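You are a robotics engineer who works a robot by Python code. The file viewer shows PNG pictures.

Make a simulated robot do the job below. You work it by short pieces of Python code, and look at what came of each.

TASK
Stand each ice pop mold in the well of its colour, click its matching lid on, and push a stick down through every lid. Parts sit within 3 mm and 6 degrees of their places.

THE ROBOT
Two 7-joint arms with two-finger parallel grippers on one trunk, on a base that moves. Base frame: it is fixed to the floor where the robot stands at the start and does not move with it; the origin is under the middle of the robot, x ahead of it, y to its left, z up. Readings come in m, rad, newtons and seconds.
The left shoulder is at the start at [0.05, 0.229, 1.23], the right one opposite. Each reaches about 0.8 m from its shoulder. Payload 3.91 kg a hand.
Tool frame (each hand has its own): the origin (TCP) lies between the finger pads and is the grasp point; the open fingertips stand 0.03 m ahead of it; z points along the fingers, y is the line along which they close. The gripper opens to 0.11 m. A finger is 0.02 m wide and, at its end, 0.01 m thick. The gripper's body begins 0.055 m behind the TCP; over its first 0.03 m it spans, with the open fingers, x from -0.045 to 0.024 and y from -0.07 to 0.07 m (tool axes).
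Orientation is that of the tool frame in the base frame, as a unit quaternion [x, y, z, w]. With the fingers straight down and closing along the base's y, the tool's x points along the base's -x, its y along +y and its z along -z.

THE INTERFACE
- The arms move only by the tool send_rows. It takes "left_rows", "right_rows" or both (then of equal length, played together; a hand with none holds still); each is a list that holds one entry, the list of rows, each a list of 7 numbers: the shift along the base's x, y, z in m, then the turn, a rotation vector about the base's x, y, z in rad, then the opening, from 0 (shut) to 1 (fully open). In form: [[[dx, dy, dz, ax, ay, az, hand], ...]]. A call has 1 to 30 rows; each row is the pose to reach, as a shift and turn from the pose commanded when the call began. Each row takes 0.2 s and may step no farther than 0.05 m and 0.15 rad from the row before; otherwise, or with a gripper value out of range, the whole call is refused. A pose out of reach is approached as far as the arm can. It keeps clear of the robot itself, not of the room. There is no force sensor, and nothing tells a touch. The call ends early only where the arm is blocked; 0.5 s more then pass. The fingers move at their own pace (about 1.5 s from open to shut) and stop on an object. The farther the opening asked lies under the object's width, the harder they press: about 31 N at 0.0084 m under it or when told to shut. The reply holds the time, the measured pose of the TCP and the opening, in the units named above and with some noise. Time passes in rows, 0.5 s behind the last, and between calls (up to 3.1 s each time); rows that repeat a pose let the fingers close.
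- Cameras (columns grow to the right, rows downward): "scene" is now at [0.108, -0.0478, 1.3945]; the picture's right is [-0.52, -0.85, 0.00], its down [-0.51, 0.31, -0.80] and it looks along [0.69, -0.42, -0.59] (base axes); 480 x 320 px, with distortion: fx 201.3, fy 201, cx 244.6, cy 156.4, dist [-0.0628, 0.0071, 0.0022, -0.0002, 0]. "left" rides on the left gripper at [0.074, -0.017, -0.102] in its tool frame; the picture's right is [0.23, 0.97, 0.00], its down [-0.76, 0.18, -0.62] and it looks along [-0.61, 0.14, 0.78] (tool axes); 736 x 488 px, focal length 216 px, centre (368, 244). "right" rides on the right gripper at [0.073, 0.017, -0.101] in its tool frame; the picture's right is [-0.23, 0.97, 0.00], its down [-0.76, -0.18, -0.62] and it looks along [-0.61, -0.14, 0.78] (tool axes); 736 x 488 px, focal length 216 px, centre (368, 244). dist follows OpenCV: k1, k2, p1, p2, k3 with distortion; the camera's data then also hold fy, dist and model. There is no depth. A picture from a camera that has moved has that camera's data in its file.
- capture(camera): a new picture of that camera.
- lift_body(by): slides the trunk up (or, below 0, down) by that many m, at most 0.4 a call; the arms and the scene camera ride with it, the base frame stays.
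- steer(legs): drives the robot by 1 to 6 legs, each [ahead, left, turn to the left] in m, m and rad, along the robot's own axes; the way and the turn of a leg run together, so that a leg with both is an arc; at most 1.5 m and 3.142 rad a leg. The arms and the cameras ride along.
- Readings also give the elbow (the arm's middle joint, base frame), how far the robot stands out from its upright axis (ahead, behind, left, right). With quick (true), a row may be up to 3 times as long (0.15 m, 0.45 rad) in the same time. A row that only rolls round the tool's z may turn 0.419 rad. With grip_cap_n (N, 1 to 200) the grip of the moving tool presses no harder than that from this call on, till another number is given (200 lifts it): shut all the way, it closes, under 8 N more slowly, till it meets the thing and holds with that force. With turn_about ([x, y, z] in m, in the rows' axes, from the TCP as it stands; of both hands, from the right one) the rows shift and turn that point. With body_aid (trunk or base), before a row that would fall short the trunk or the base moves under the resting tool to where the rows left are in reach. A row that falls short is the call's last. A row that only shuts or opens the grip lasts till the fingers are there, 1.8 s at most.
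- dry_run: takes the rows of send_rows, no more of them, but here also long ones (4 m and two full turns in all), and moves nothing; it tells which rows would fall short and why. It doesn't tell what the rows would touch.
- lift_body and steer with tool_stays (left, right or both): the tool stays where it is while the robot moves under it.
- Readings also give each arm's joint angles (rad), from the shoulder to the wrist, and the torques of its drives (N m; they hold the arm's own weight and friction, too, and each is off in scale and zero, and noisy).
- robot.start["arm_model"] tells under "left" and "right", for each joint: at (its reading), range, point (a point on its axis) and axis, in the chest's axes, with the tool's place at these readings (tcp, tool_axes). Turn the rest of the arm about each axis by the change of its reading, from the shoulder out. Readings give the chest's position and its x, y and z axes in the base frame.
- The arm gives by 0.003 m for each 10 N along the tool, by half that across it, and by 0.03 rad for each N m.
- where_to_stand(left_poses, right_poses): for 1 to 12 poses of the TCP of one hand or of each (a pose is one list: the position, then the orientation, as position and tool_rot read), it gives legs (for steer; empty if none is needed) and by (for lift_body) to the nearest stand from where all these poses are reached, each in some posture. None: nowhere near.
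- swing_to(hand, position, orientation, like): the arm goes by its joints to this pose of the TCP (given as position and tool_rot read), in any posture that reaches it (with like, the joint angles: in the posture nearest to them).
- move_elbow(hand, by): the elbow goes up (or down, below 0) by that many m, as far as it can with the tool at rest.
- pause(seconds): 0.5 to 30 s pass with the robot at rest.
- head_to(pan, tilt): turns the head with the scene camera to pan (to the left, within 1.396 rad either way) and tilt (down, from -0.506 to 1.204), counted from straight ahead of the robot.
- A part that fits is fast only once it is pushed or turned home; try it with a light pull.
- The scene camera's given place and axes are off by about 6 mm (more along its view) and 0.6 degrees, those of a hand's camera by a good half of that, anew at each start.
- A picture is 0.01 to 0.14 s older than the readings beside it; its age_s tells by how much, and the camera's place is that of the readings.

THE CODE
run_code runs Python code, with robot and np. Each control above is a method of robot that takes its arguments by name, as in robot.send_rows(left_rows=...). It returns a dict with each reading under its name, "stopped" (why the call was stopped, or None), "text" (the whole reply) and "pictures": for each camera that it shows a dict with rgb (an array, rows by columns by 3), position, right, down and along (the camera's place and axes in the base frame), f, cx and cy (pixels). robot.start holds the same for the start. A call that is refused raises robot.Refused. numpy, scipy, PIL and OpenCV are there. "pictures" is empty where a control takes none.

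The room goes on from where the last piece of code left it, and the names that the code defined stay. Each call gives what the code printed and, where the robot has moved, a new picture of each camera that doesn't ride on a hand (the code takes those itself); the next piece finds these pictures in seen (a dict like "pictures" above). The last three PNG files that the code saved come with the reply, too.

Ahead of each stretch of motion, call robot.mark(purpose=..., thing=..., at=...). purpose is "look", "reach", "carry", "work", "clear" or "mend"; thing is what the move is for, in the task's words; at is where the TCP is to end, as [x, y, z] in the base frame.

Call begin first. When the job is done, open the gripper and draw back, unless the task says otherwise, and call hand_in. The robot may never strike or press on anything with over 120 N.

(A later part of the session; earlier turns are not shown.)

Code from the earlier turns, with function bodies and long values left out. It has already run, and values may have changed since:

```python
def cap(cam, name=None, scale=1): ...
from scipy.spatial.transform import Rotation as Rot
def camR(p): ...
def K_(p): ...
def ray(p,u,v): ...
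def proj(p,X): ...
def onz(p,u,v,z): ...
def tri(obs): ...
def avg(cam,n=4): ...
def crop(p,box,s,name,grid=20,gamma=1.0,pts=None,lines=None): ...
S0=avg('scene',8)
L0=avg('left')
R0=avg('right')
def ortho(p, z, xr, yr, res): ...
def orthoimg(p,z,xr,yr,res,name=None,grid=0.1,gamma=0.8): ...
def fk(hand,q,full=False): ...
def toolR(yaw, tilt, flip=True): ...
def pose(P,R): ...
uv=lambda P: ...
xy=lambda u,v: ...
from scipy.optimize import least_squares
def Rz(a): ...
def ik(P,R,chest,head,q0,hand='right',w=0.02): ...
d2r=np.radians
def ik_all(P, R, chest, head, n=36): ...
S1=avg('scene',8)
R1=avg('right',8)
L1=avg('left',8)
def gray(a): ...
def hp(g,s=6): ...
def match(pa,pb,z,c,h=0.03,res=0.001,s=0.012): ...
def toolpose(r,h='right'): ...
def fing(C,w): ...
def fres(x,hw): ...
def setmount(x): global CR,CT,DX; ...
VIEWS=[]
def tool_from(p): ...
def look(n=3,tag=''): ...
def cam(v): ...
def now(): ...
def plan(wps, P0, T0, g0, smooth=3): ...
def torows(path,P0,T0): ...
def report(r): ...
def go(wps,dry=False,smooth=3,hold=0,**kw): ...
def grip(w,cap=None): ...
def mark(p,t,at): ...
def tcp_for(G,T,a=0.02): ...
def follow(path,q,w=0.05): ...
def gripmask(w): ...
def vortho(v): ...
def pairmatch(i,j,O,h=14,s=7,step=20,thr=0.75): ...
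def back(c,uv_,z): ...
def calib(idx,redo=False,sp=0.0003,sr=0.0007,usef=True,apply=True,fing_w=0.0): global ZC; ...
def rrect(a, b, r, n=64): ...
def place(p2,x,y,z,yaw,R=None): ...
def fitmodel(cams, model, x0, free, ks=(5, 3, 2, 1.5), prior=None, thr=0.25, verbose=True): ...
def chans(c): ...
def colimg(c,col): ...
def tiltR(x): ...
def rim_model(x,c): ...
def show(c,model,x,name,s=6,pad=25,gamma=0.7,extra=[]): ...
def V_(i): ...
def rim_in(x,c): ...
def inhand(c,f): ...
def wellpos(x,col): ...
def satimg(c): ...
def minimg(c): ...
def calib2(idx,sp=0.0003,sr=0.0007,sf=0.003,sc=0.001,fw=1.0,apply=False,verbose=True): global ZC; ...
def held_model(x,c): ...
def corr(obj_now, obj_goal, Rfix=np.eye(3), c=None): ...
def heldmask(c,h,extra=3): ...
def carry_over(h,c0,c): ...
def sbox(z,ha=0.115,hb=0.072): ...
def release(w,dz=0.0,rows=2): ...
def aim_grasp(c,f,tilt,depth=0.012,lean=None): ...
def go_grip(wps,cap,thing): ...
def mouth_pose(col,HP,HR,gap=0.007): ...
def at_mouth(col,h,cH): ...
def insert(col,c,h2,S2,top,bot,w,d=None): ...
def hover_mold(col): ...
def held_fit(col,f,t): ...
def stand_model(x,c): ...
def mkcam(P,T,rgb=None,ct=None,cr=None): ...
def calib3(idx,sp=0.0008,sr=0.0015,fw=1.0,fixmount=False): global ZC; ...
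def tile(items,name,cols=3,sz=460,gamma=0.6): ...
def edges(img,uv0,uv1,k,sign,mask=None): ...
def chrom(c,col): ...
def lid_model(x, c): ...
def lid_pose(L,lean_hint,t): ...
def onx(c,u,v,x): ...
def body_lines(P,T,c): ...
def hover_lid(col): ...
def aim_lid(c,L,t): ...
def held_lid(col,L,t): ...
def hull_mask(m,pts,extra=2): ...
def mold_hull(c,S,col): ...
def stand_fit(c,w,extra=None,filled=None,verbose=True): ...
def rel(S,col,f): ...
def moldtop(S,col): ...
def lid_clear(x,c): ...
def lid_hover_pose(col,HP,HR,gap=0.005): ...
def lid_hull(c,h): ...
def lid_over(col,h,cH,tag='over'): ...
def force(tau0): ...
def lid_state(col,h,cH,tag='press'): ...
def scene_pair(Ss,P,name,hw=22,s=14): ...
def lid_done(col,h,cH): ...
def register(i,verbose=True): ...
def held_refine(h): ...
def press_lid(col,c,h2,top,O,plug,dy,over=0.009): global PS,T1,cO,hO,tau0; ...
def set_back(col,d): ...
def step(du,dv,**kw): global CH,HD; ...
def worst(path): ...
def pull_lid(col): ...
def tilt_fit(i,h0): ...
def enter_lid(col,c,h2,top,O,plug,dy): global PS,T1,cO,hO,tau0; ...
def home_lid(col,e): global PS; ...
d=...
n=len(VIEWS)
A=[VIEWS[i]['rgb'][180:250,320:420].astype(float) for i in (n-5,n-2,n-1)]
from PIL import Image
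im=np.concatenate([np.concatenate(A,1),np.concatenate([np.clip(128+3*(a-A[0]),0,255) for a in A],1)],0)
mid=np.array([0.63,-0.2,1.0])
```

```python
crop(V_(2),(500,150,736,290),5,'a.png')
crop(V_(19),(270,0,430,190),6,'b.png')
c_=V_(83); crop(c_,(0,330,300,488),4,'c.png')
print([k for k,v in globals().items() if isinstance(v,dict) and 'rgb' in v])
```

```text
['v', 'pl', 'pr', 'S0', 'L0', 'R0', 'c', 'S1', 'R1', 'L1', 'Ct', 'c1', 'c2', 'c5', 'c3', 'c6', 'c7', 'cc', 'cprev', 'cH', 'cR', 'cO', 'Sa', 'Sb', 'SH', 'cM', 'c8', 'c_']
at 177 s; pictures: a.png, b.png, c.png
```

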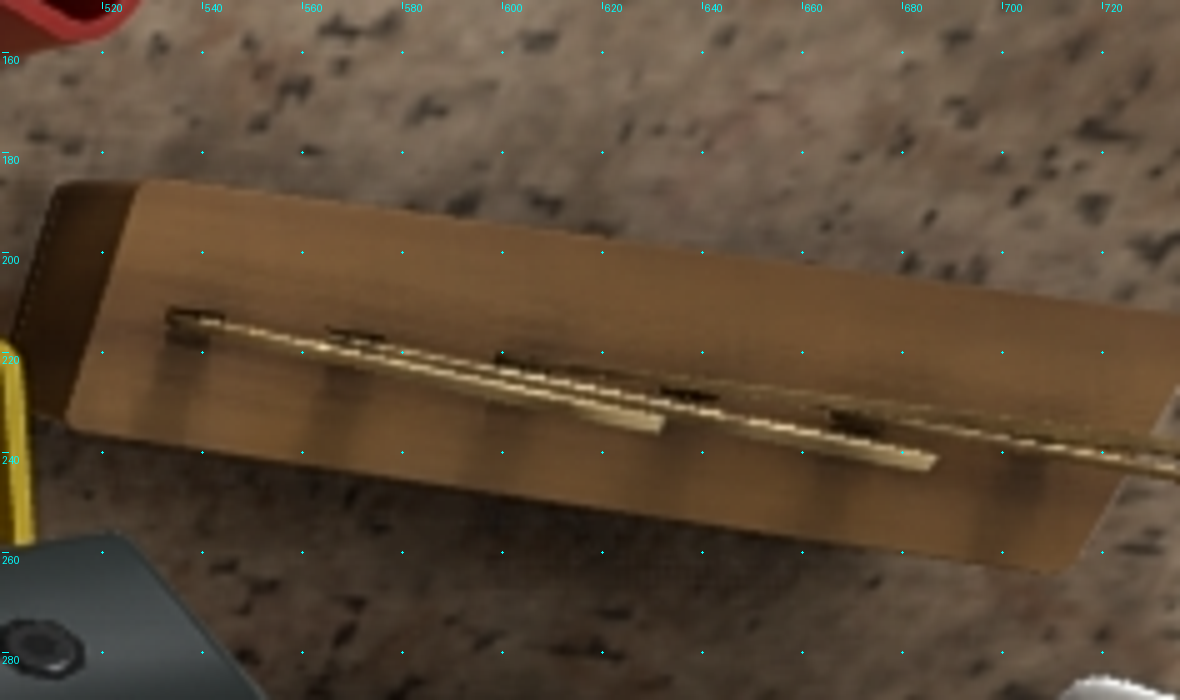

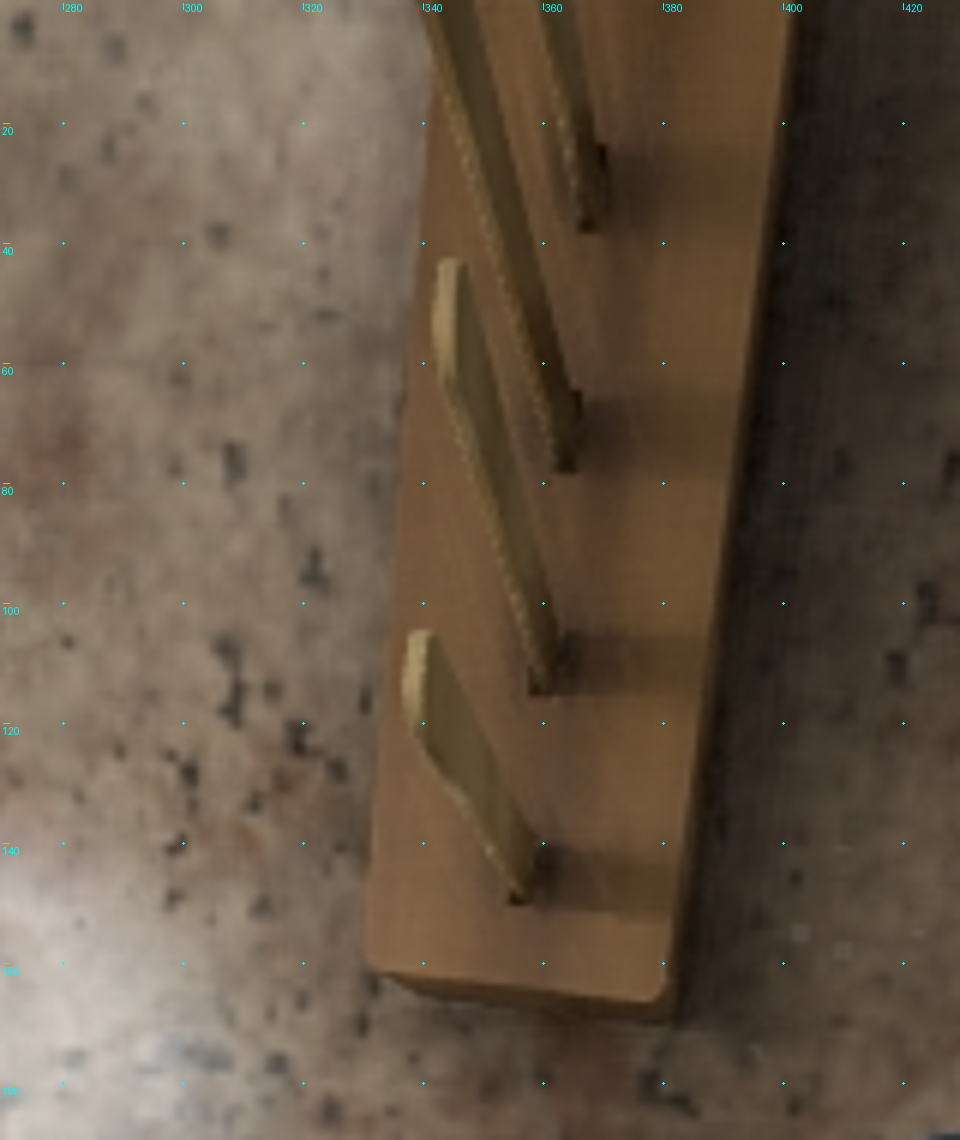

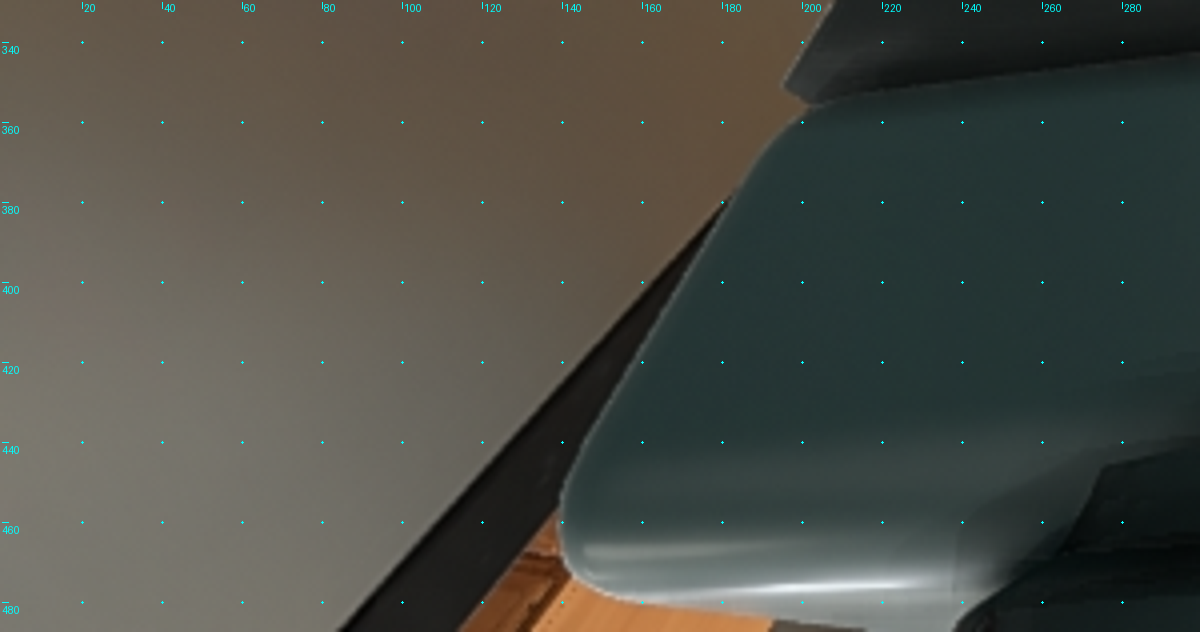

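```python
crop(V_(23),(20,0,260,170),5,'a.png')
Lc=avg('left',6); Image.fromarray(Lc['rgb']).resize((1472,976),Image.BICUBIC).save('b.png')
Sc=avg('scene',16); crop(Sc,(115,175,225,245),12,'c.png',10)
print(Lc['position'],Lc['along'])
```

```text
[ 0.4384 -0.1464  1.3216] [ 0.3132  0.5392 -0.7817]
at 177 s; pictures: a.png, b.png, c.png
```

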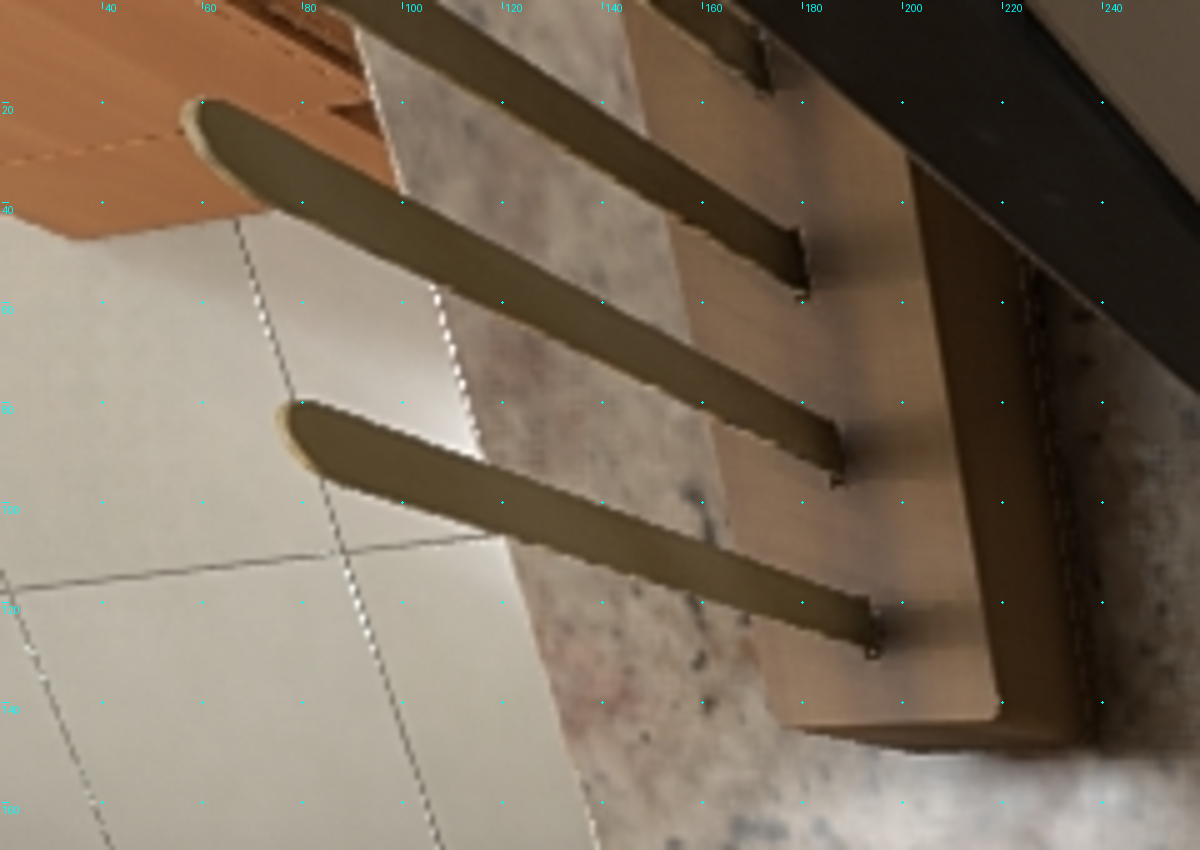

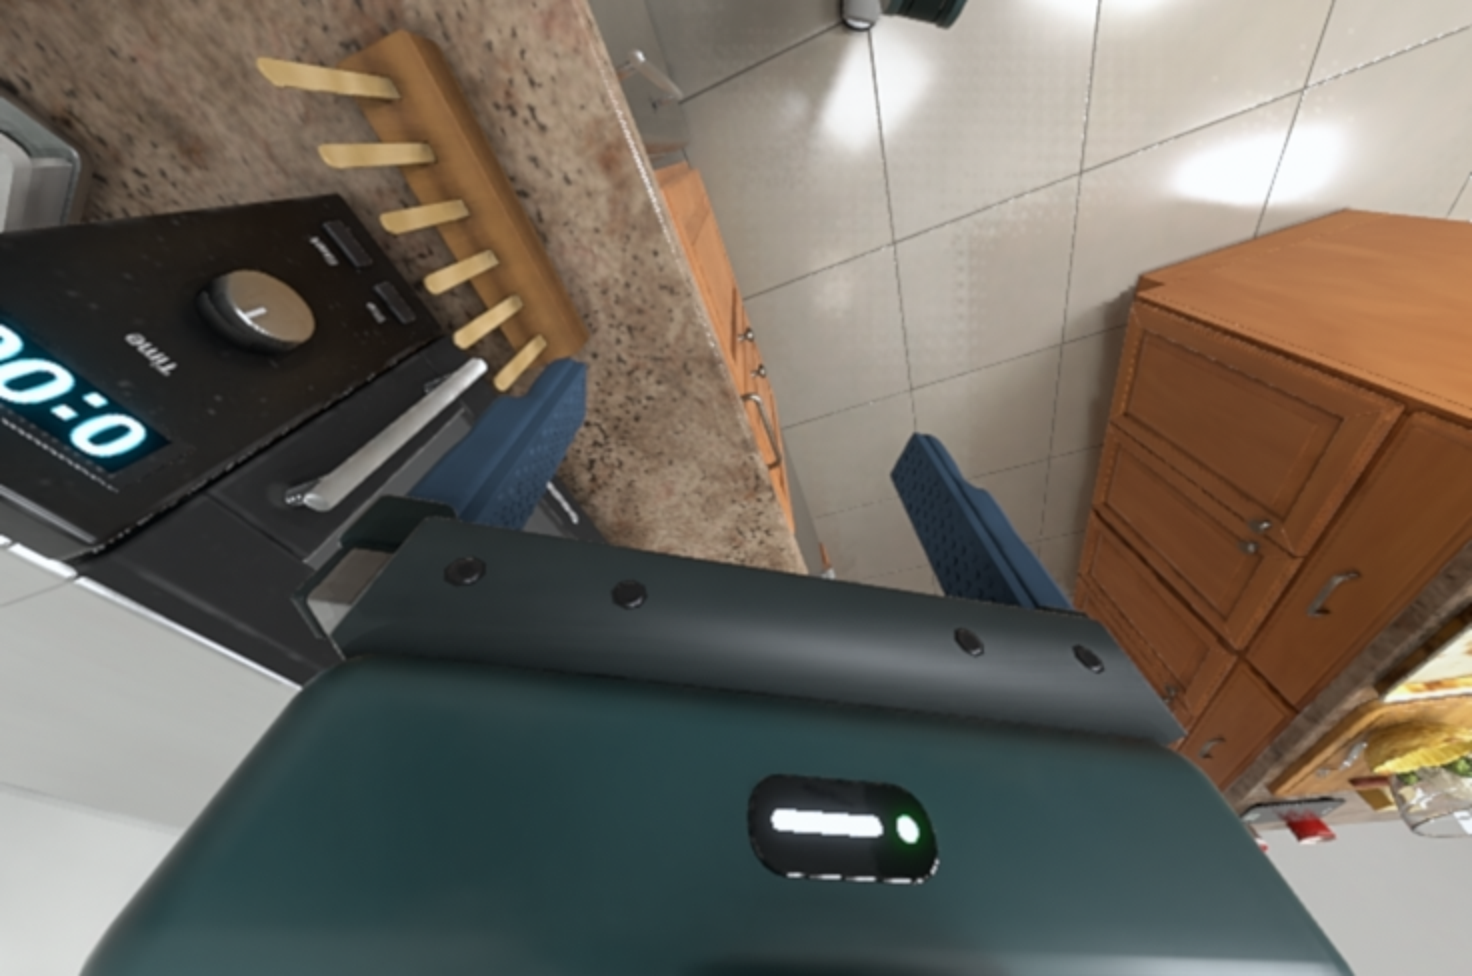

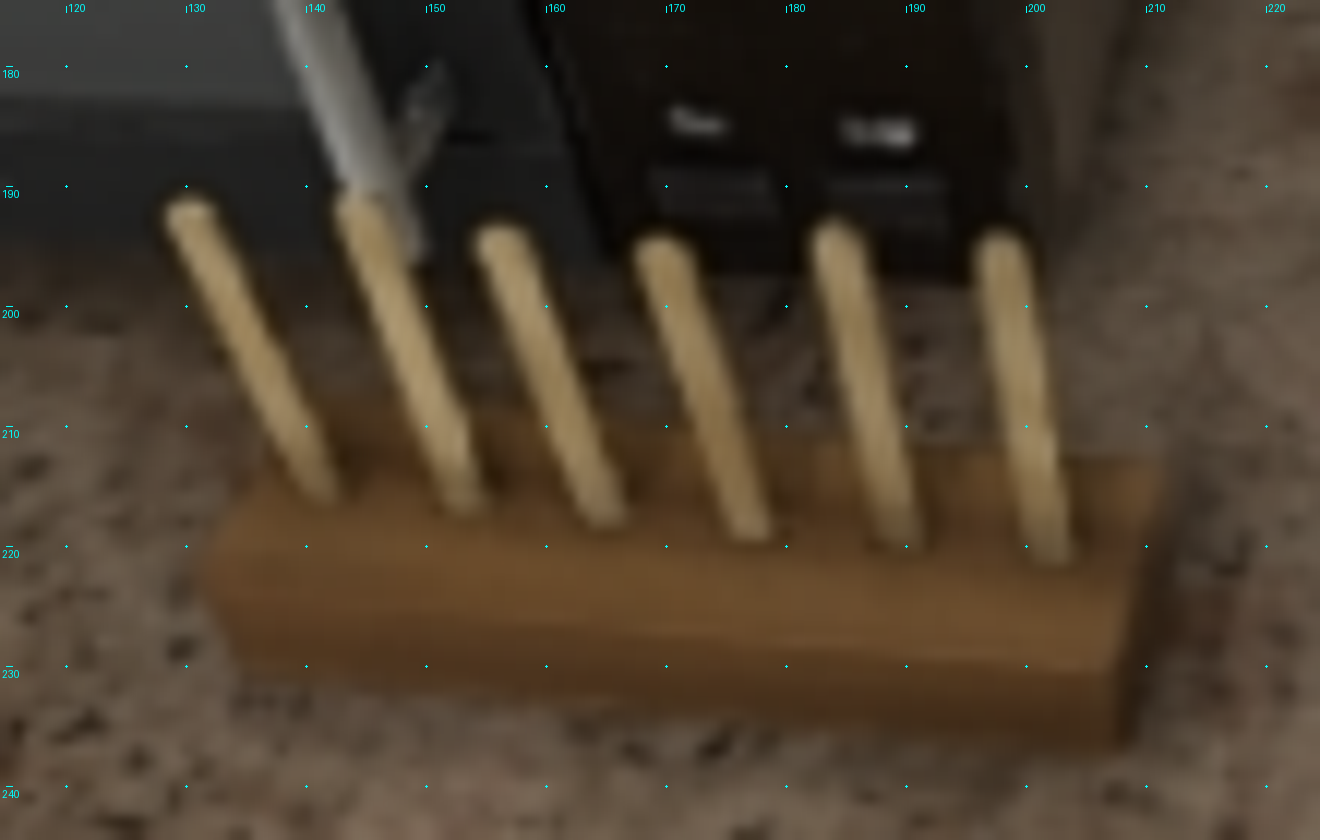

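```python
for i in (2,9,19,20,23): register(i)
c2_,c9,c19,c23=V_(2),V_(9),V_(19),V_(23)
slots=[[(c9,470,219),(c19,356.5,144),(c23,193.5,125),(c2_,538.5,213)],[(c9,499,201),(c19,360.5,109),(c23,186.5,90),(c2_,571,217)],[(c9,530,182.5),(c19,364,71),(c23,179,52),(c2_,604,222)],[(c9,564,162),(c19,368,30.5),(c23,171.5,12),(c2_,637,228)]]
for o in slots: X,e=tri(o); print(X,e)
for o in [[(c9,522,238),(c19,339,111),(c23,77,83),(c2_,628,234)],[(c9,575,209),(c19,344,50),(c23,58,22),(c2_,684,242)]]: X,e=tri(o); print(X,e)
```

```text
register 1303 [ 0.32 -0.12 -0.6   0.05 -0.62 -0.2 ] mad 0.02
register 254 [ 1.8  -0.24  0.44  0.04 -0.32  0.07] mad 0.05
register 694 [-0.05 -0.09  0.6  -0.77 -0.31 -1.48] mad 0.05
register 636 [-0.77  0.11  0.59  0.94  0.1  -0.36] mad 0.05
register 939 [-0.25 -0.17  0.18 -0.1  -0.58  1.46] mad 0.04
[ 0.6186 -0.2854  0.9424] [array([-0.5, -0.3]), array([0.2, 0.1]), array([-0.3, -0.2]), array([0. , 0.4])]
[ 0.626  -0.2524  0.9422] [array([-0.1, -0.3]), array([-0.4,  0.1]), array([-0., -0.]), array([-0.2,  0.7])]
[ 0.6336 -0.2196  0.9425] [array([ 0.5, -0.6]), array([0. , 0.4]), array([0. , 0.4]), array([-0.1,  0.4])]
[ 0.6415 -0.1867  0.9426] [array([0.2, 0.1]), array([0.5, 0.5]), array([-0.1, -0.2]), array([ 0.5, -0.6])]
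[ 0.6222 -0.286   1.0365] [array([ 0.5, -0.7]), array([ 0.3, -1. ]), array([0.7, 1.9]), array([0. , 0.4])]
[ 0.6298 -0.253   1.0369] [array([ 0.3, -0.4]), array([ 0.3, -2.3]), array([0.6, 2. ]), array([-1.2,  0.2])]
at 177 s; pictures: none, as the robot has not moved
```

```python
def stick_frame(x):
    R=tiltR(x)@Rz(x['yaw'])   # columns: width dir, face normal, axis(up)
    return np.array([x['x'],x['y'],x['z']]),R
def stick_outline(W,L,s0,s1,n=14):
    r=W/2; pts=[];ns=[]
    if s0<=0:
        for a in np.linspace(0,np.pi,11): pts.append([r*np.cos(a),-r+r*np.sin(a)]); ns.append([np.cos(a),np.sin(a)])
    for s in np.linspace(max(s0,r*1.4),min(s1,L-r*1.4),n): pts.append([-r,-s]); ns.append([-1,0])
    if s1>=L-1e-9:
        for a in np.linspace(np.pi,2*np.pi,11): pts.append([r*np.cos(a),-L+r+r*np.sin(a)]); ns.append([np.cos(a),np.sin(a)])
    for s in np.linspace(min(s1,L-r*1.4),max(s0,r*1.4),n): pts.append([r,-s]); ns.append([1,0])
    return np.array(pts),np.array(ns)
def stick_sil(x,c):
    O,R=stick_frame(x); p,n=stick_outline(x['W'],x['L'],x.get('s0',0),x['L'] if x.get('s1') is None else x['s1'])
    P=O+np.outer(p[:,0],R[:,0])+np.outer(p[:,1],R[:,2]); N=np.outer(n[:,0],R[:,0])+np.outer(n[:,1],R[:,2]); F=R[:,1]
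    Vw=c['position']-P; Tn=np.cross(N,F); M=np.cross(Vw,Tn); M/=np.linalg.norm(M,axis=1)[:,None]; M*=np.sign((M*N).sum(1))[:,None]
    P=P+np.sign(M@F)[:,None]*F*x['th']/2
    return P,P+M*0.001
def stick_model(x,c):
    if 'stk' not in c:
        chans(c); c['stk']=c['lg'][...,1]-c['lg'][...,2]+c.get('wl',0.3)*c['lum']
    P,Po=stick_sil(x,c); return [(P,Po,c['stk'],-1,None)]
STK=dict(W=0.010,th=0.002,L=0.114)
RY=d2r(76.9); RD=np.array([np.cos(RY),np.sin(RY),0]); RN=np.array([np.sin(RY),-np.cos(RY),0])
SLOT=[np.array([0.6185,-0.2854,0.9424])+k*0.0338*RD for k in range(6)]
cs=[V_(9),V_(19),V_(23),V_(20)]
for c_ in cs: c_['wl']=0.0; stick_model(dict(STK,x=0.62,y=-0.28,z=1.03,yaw=RY),c_)
ims=[cs[0]['stk'][60:260,440:736],cs[1]['stk'][0:200,270:430],cs[2]['stk'][0:200,20:260]]
im=np.concatenate(ims,1); Image.fromarray(np.clip(im*300,0,255).astype(np.uint8)).resize((im.shape[1]*2,im.shape[0]*2)).save('a.png')
```

```text
at 177 s; pictures: a.png
```

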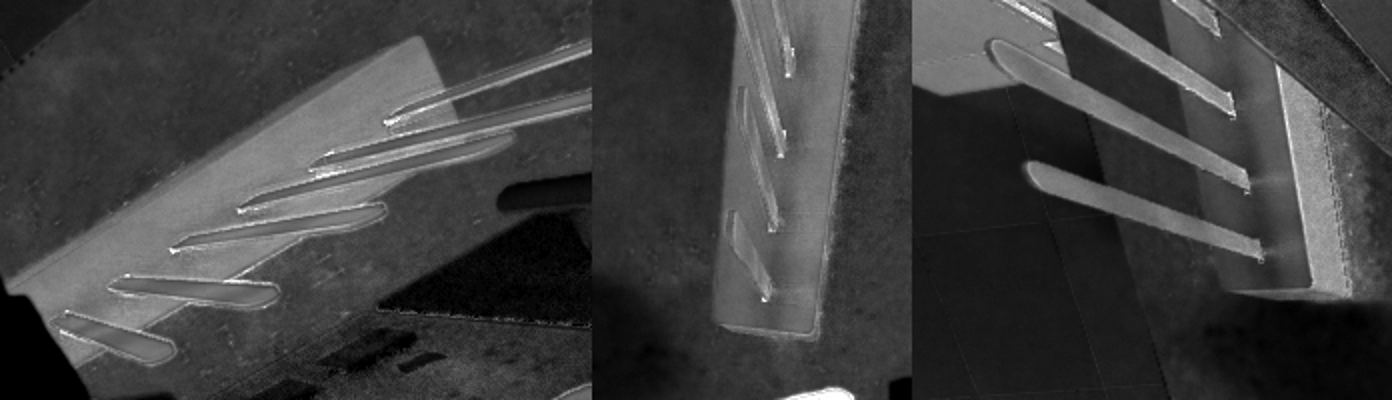

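```python
def stick_model(x,c):
    if 'Y' not in c: c['Y']=c['rgb'].astype(np.float32)@np.array([0.3,0.55,0.15],np.float32)
    P,Po=stick_sil(x,c); return [(P,Po,c['Y'],c.get('sg',0),None)]
def stick_from(top,slot):
    a=np.array(top)-slot; a/=np.linalg.norm(a); return dict(STK,x=top[0],y=top[1],z=top[2],yaw=RY,rx=-a[1],ry=a[0],s1=0.086)
def stick_pt(x,s): O,R=stick_frame(x); return O-s*R[:,2]
cs=[V_(9),V_(19),V_(23)]
FS={}
for k,tp in enumerate([(0.6222,-0.286,1.0365),(0.6298,-0.253,1.0369)]):
    f=fitmodel(cs,stick_model,stick_from(tp,SLOT[k]),['x','y','z','rx','ry'],ks=(2.5,2,1.5))
    f=fitmodel(cs,stick_model,f,['x','y','z','rx','ry','W','th','yaw'],ks=(1.5,1.5)); FS[k]=f
    print('at rack top',((stick_pt(f,f['z']-0.9424)-SLOT[k])*1000).round(2))
tile([(c_,stick_pt(FS[k],0.03),55,[proj(c_,stick_sil(FS[k],c_)[0])]) for k in (0,1) for c_ in cs],'a.png',3,440,0.8)
```

```text
{'x': 0.6219, 'y': -0.2864, 'z': 1.0368, 'rx': 0.49, 'ry': 1.69, 'rms': 0.3612, 'n': 86.0}
{'W': 0.0096, 'th': 0.0019, 'x': 0.6218, 'y': -0.2864, 'z': 1.0372, 'yaw': 80.49, 'rx': 0.44, 'ry': 1.23, 'rms': 0.242, 'n': 82.0}
at rack top [ 1.26 -0.27  0.02]
{'x': 0.6295, 'y': -0.2534, 'z': 1.037, 'rx': 0.46, 'ry': 1.56, 'rms': 0.3374, 'n': 96.0}
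{'W': 0.0095, 'th': 0.0019, 'x': 0.6294, 'y': -0.2534, 'z': 1.0374, 'yaw': 79.24, 'rx': 0.58, 'ry': 1.28, 'rms': 0.2375, 'n': 98.0}
at rack top [1.15 0.06 0.03]
at 177 s; pictures: t.png, a.png
```

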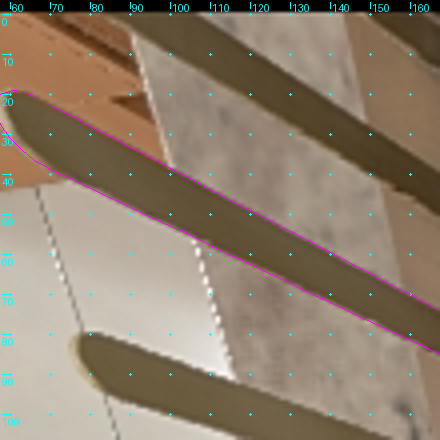

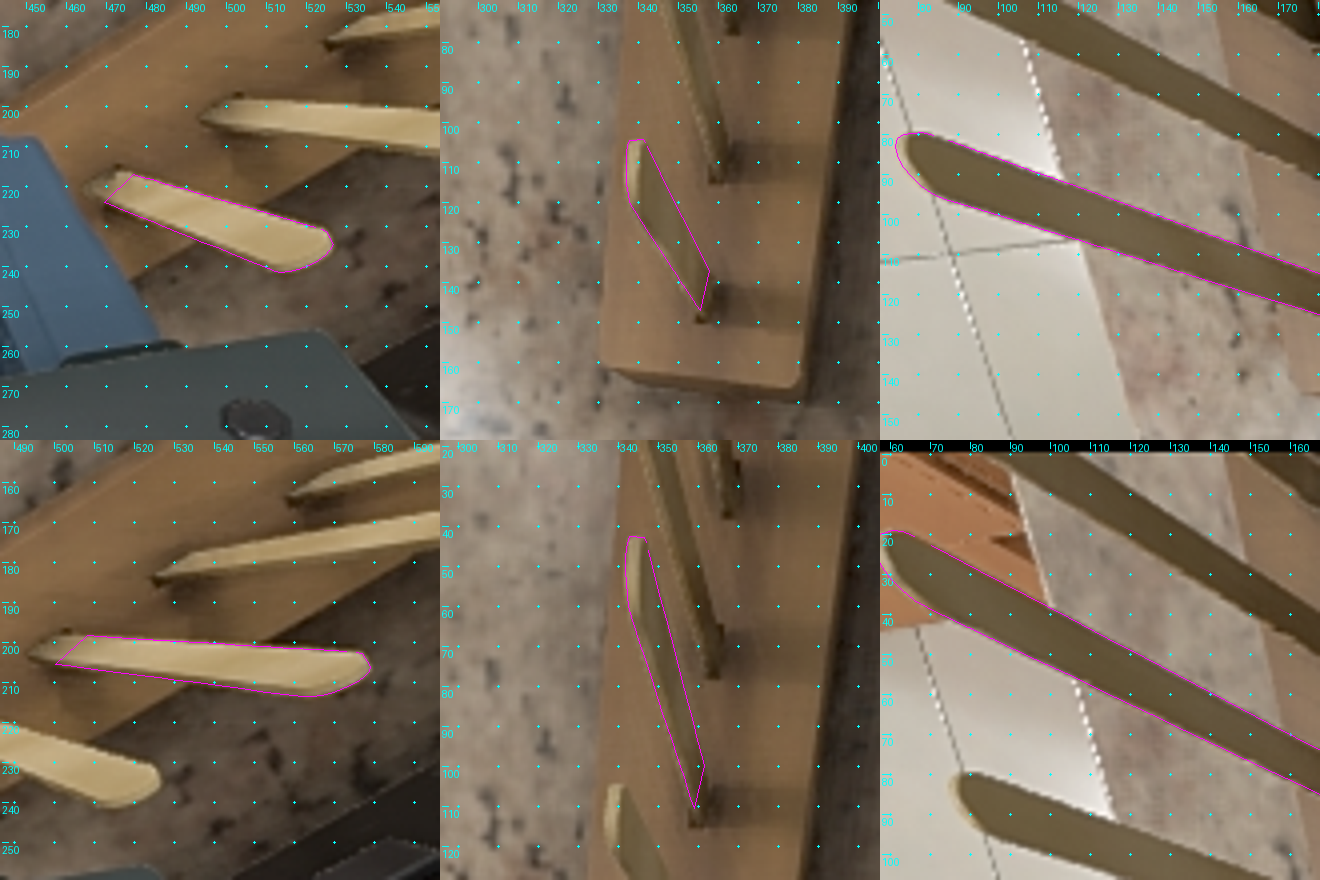

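```python
crop(Lc,(110,0,310,280),5,'a.png',10)
crop(Sc,(100,110,230,245),9,'b.png',10,0.8)
print(Sc.keys(),Lc.keys()); print(Sc['position'])
```

```text
dict_keys(['position', 'right', 'down', 'along', 'f', 'cx', 'cy', 'fy', 'dist', 'model', 'age_s', 'rgb']) dict_keys(['position', 'right', 'down', 'along', 'f', 'cx', 'cy', 'age_s', 'rgb'])
[ 0.2707 -0.3416  1.395 ]
at 177 s; pictures: a.png, b.png
```

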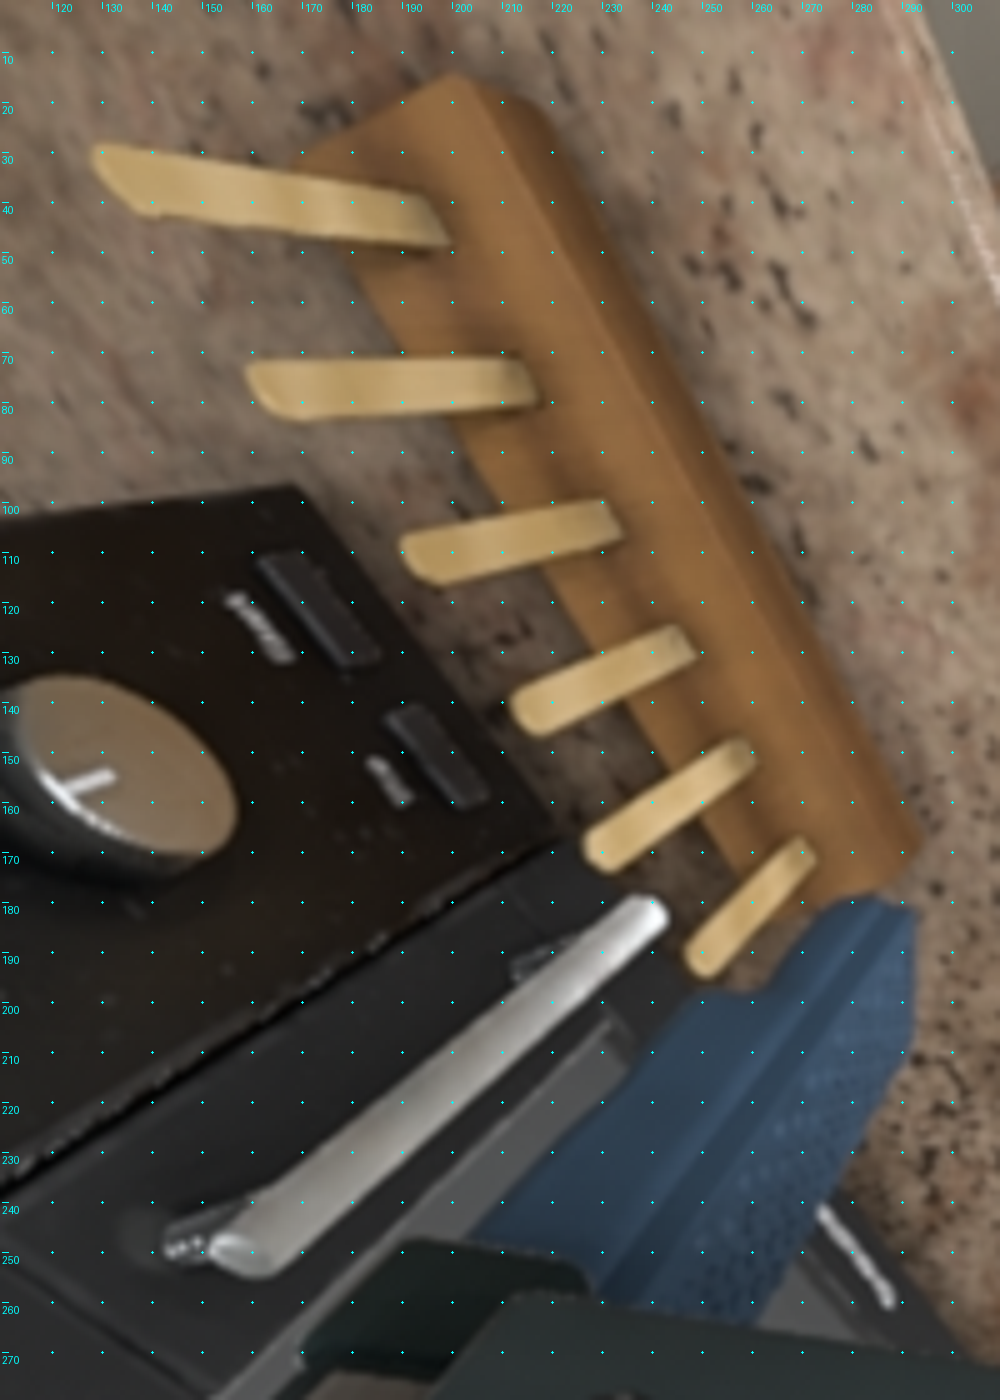

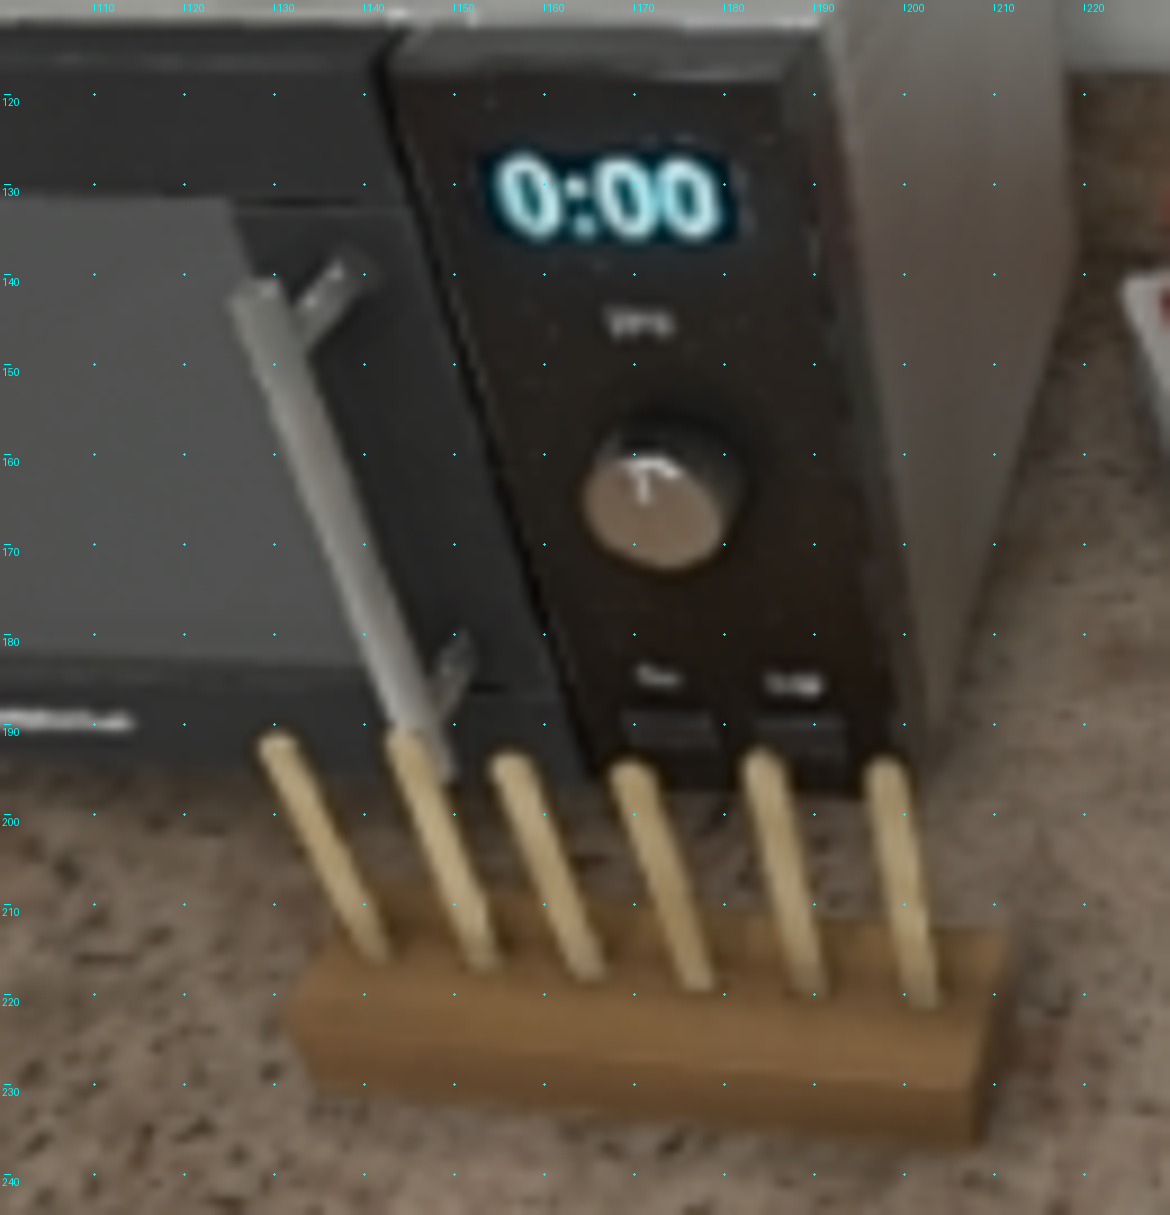

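```python
def pnp(c,W,u,sp=0.004,sr=0.008):
    M0=camR(c); W=np.array(W,float); u=np.array(u,float)
    def mk(e):
        M=Rot.from_rotvec(e[3:]).as_matrix()@M0; return dict({k:v for k,v in c.items() if k not in('Y',)},position=c['position']+e[:3],right=M[:,0],down=M[:,1],along=M[:,2])
    s=least_squares(lambda e:np.r_[(proj(mk(e),W)-u).ravel()/0.4,e[:3]/sp,e[3:]/sr],np.zeros(6),x_scale=0.001); print('pnp',(s.x*1000).round(1),'res',(s.fun[:-6]*0.4).round(1)); return mk(s.x)
top0=[stick_pt(FS[k],0.0045) for k in (0,1)]
SL=[s+0.0006*RN for s in SLOT]
Lk=pnp(Lc,SL+top0,[(196.5,44),(215,75.5),(231.5,103),(246,127.5),(259,149.3),(271,169),(133.5,35.5),(164.5,77.5)])
Sk=pnp(Sc,SL+top0,[(201.7,221),(189.3,220),(177,219.3),(165,218),(153.2,217),(141.5,216),(197.8,195.5),(184.2,194.2)])
tl=[(194.5,111.5),(216.7,141.7),(230.6,169.5),(250.5,190.8)]; ts=[(169.7,195.8),(156.5,194.8),(144.5,192.5),(130.3,192.8)]
for k in range(2,6):
    X,e=tri([(Lk,*tl[k-2]),(Sk,*ts[k-2])]); print(k,X,e,'rel slot (along,normal)',((X-SLOT[k])@RD*1000).round(1),((X-SLOT[k])@RN*1000).round(1))
    f=stick_from(np.r_[X[:2],1.037],SLOT[k]); cs=[Lk,Sk]+([V_(9)] if k<4 else [])
    f=fitmodel(cs,stick_model,dict(f,W=0.0095),['x','y','rx','ry'],ks=(2,1.5)); FS[k]=f
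for nm,a,b in [('handle top',(158,250.5),(127.7,142)),('handle bottom',(239,182),(148,195.5)),('knob',(133,153),(172,166)),('corner',(168,97),(200.5,198))]:
    X,e=tri([(Lk,*a),(Sk,*b)]); print(nm,X,uv(X),e)
for k in range(6): print(k,uv([FS[k]['x'],FS[k]['y']]))
```

```text
pnp [  0.7  -0.1  -3.6  -5.4 -10.1 -10.1] res [-0.5 -0.3 -0.  -0.   0.   0.2  0.1  0.2  0.1  0.1 -0.3 -0.1  0.6 -0.2 -0.2  0.1]
pnp [  0.6  -3.1  -9.2  -7.4  -6.5 -17.1] res [ 0.1 -0.2  0.1 -0.2  0.2 -0.5  0.1 -0.2 -0.  -0.2  0.  -0.3 -0.1  0.6 -0.3  0.9]
2 [ 0.6319 -0.219   1.032 ] [array([-0.5,  0. ]), array([-0.1,  0.2])] rel slot (along,normal) 0.1 -2.0
{'x': 0.6308, 'y': -0.2187, 'rx': -0.32, 'ry': -1.26, 'rms': 0.4049, 'n': 105.0}
3 [ 0.6396 -0.1859  1.0312] [array([-1. ,  0.1]), array([-0.2,  0.4])] rel slot (along,normal) 0.3 -2.0
{'x': 0.6384, 'y': -0.1855, 'rx': -0.71, 'ry': -1.13, 'rms': 0.5574, 'n': 94.0}
4 [ 0.6543 -0.1539  1.0299] [array([-0.2,  0. ]), array([-0. ,  0.1])] rel slot (along,normal) 1.0 5.0
{'x': 0.6533, 'y': -0.1541, 'rx': 0.11, 'ry': -0.33, 'rms': 0.3538, 'n': 73.0}
5 [ 0.6549 -0.1196  1.0319] [array([-0.7,  0.1]), array([-0.2,  0.3])] rel slot (along,normal) 0.7 -2.1
{'x': 0.6551, 'y': -0.1196, 'rx': -0.03, 'ry': -3.58, 'rms': 0.3425, 'n': 77.0}
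handle top [ 0.7072 -0.1336  1.1463] [ 0.7196 -0.0087] [array([ 0., -0.]), array([ 0., -0.])]
handle bottom [ 0.7058 -0.1343  0.969 ] [ 0.7184 -0.0097] [array([-0.3,  0.1]), array([-0.1,  0.2])]
knob [ 0.706  -0.2213  1.0665] [ 0.7337 -0.0953] [array([ 0.3, -0.1]), array([ 0. , -0.1])]
corner [ 0.7197 -0.2776  0.9251] [ 0.757  -0.1484] [array([ 0.3, -0. ]), array([ 0. , -0.1])]
0 [ 0.6621 -0.1741]
1 [ 0.6639 -0.1402]
2 [ 0.6592 -0.1059]
3 [ 0.6609 -0.0718]
4 [ 0.6701 -0.0383]
5 [ 0.6659 -0.004 ]
at 177 s; pictures: none, as the robot has not moved
```

```python
im=np.concatenate([S0['rgb'],S1['rgb']],1); Image.fromarray(im).resize((im.shape[1]*3//2,im.shape[0]*3//2),Image.BICUBIC).save('a.png')
im=np.concatenate([np.concatenate([R0['rgb'],R1['rgb']],1),np.concatenate([L0['rgb'],L1['rgb']],1)],0); Image.fromarray(im).save('b.png')
print(robot.start['arm_model']['right'].keys() if isinstance(robot.start['arm_model']['right'],dict) else robot.start['arm_model']['right'])
```

```text
dict_keys(['at', 'range', 'point', 'axis', 'slides', 'tcp', 'tool_axes'])
at 177 s; pictures: a.png, b.png
```

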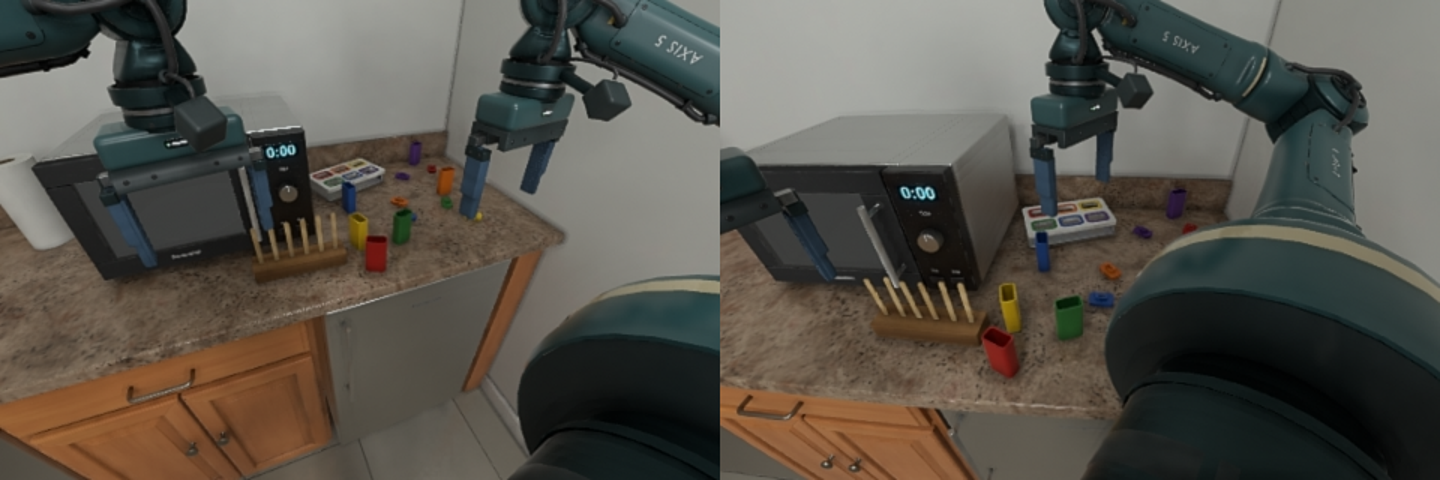

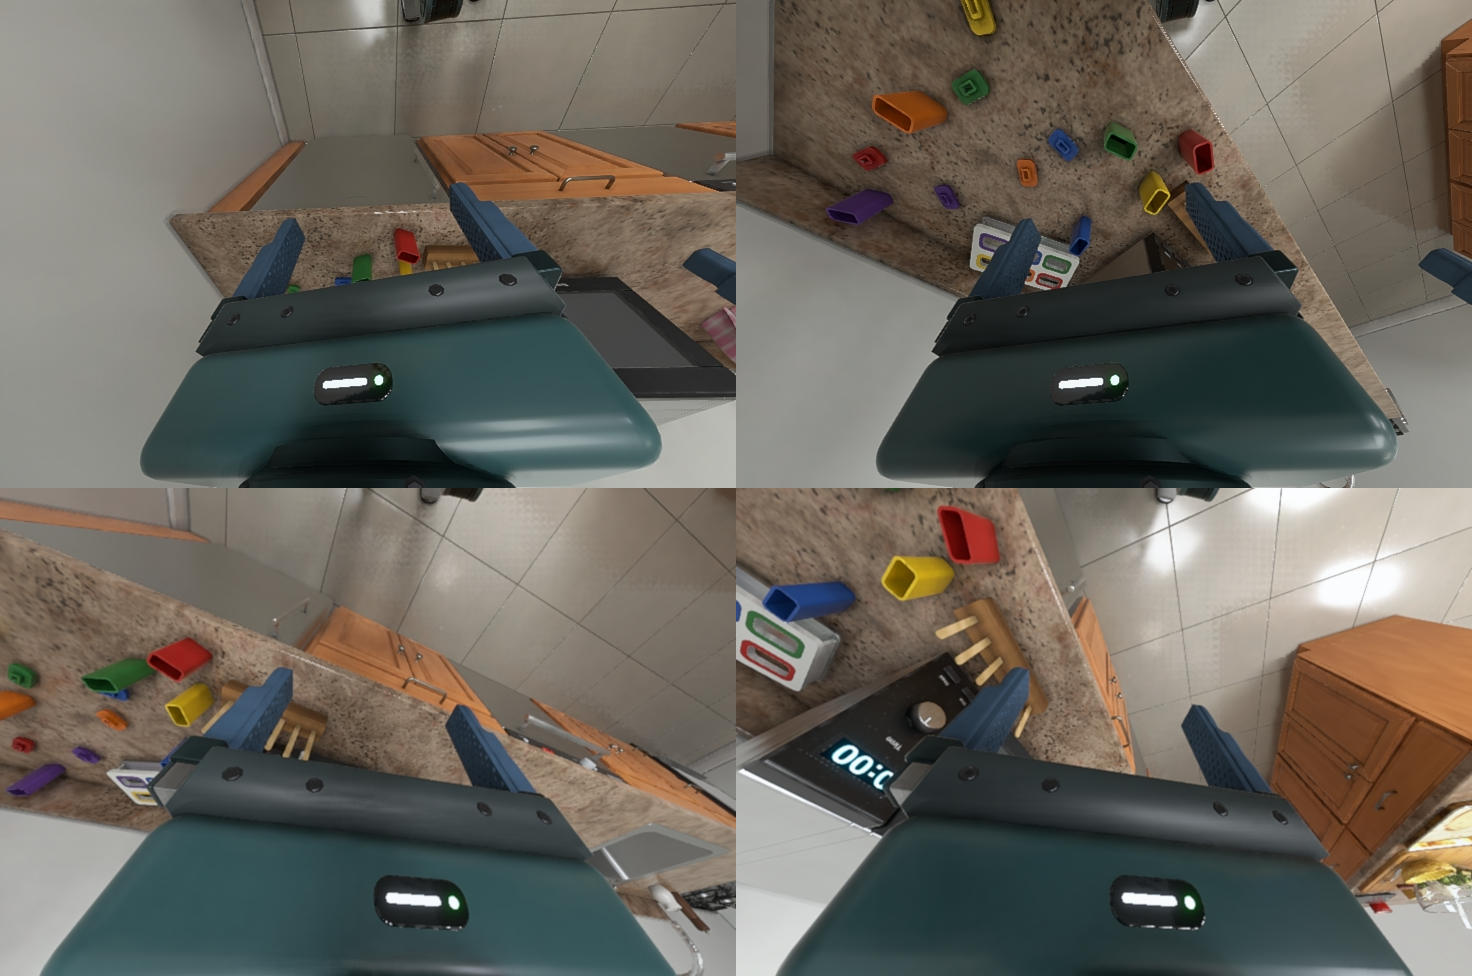

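```python
def boxlines(c,a,b,d0,d1):
    M=camR(c); V8=np.array([[x,y,z] for x in(-a,a) for y in(-b,b) for z in(d0,d1)])@M.T+c['position']
    return V8,[(i,j) for i in range(8) for j in range(i) if bin(i^j).count('1')==1]
items=[]
for Sx,cx in [(S0,R0),(S0,L0),(S1,R1)]:
    V8,E=boxlines(cx,0.015,0.015,-0.026,0.0); p=proj(Sx,V8); items.append((Sx,V8.mean(0),32,[p[[i,j]] for i,j in E]))
tile(items,'a.png',3,448,0.6)
```

```text
at 177 s; pictures: t.png, a.png
```

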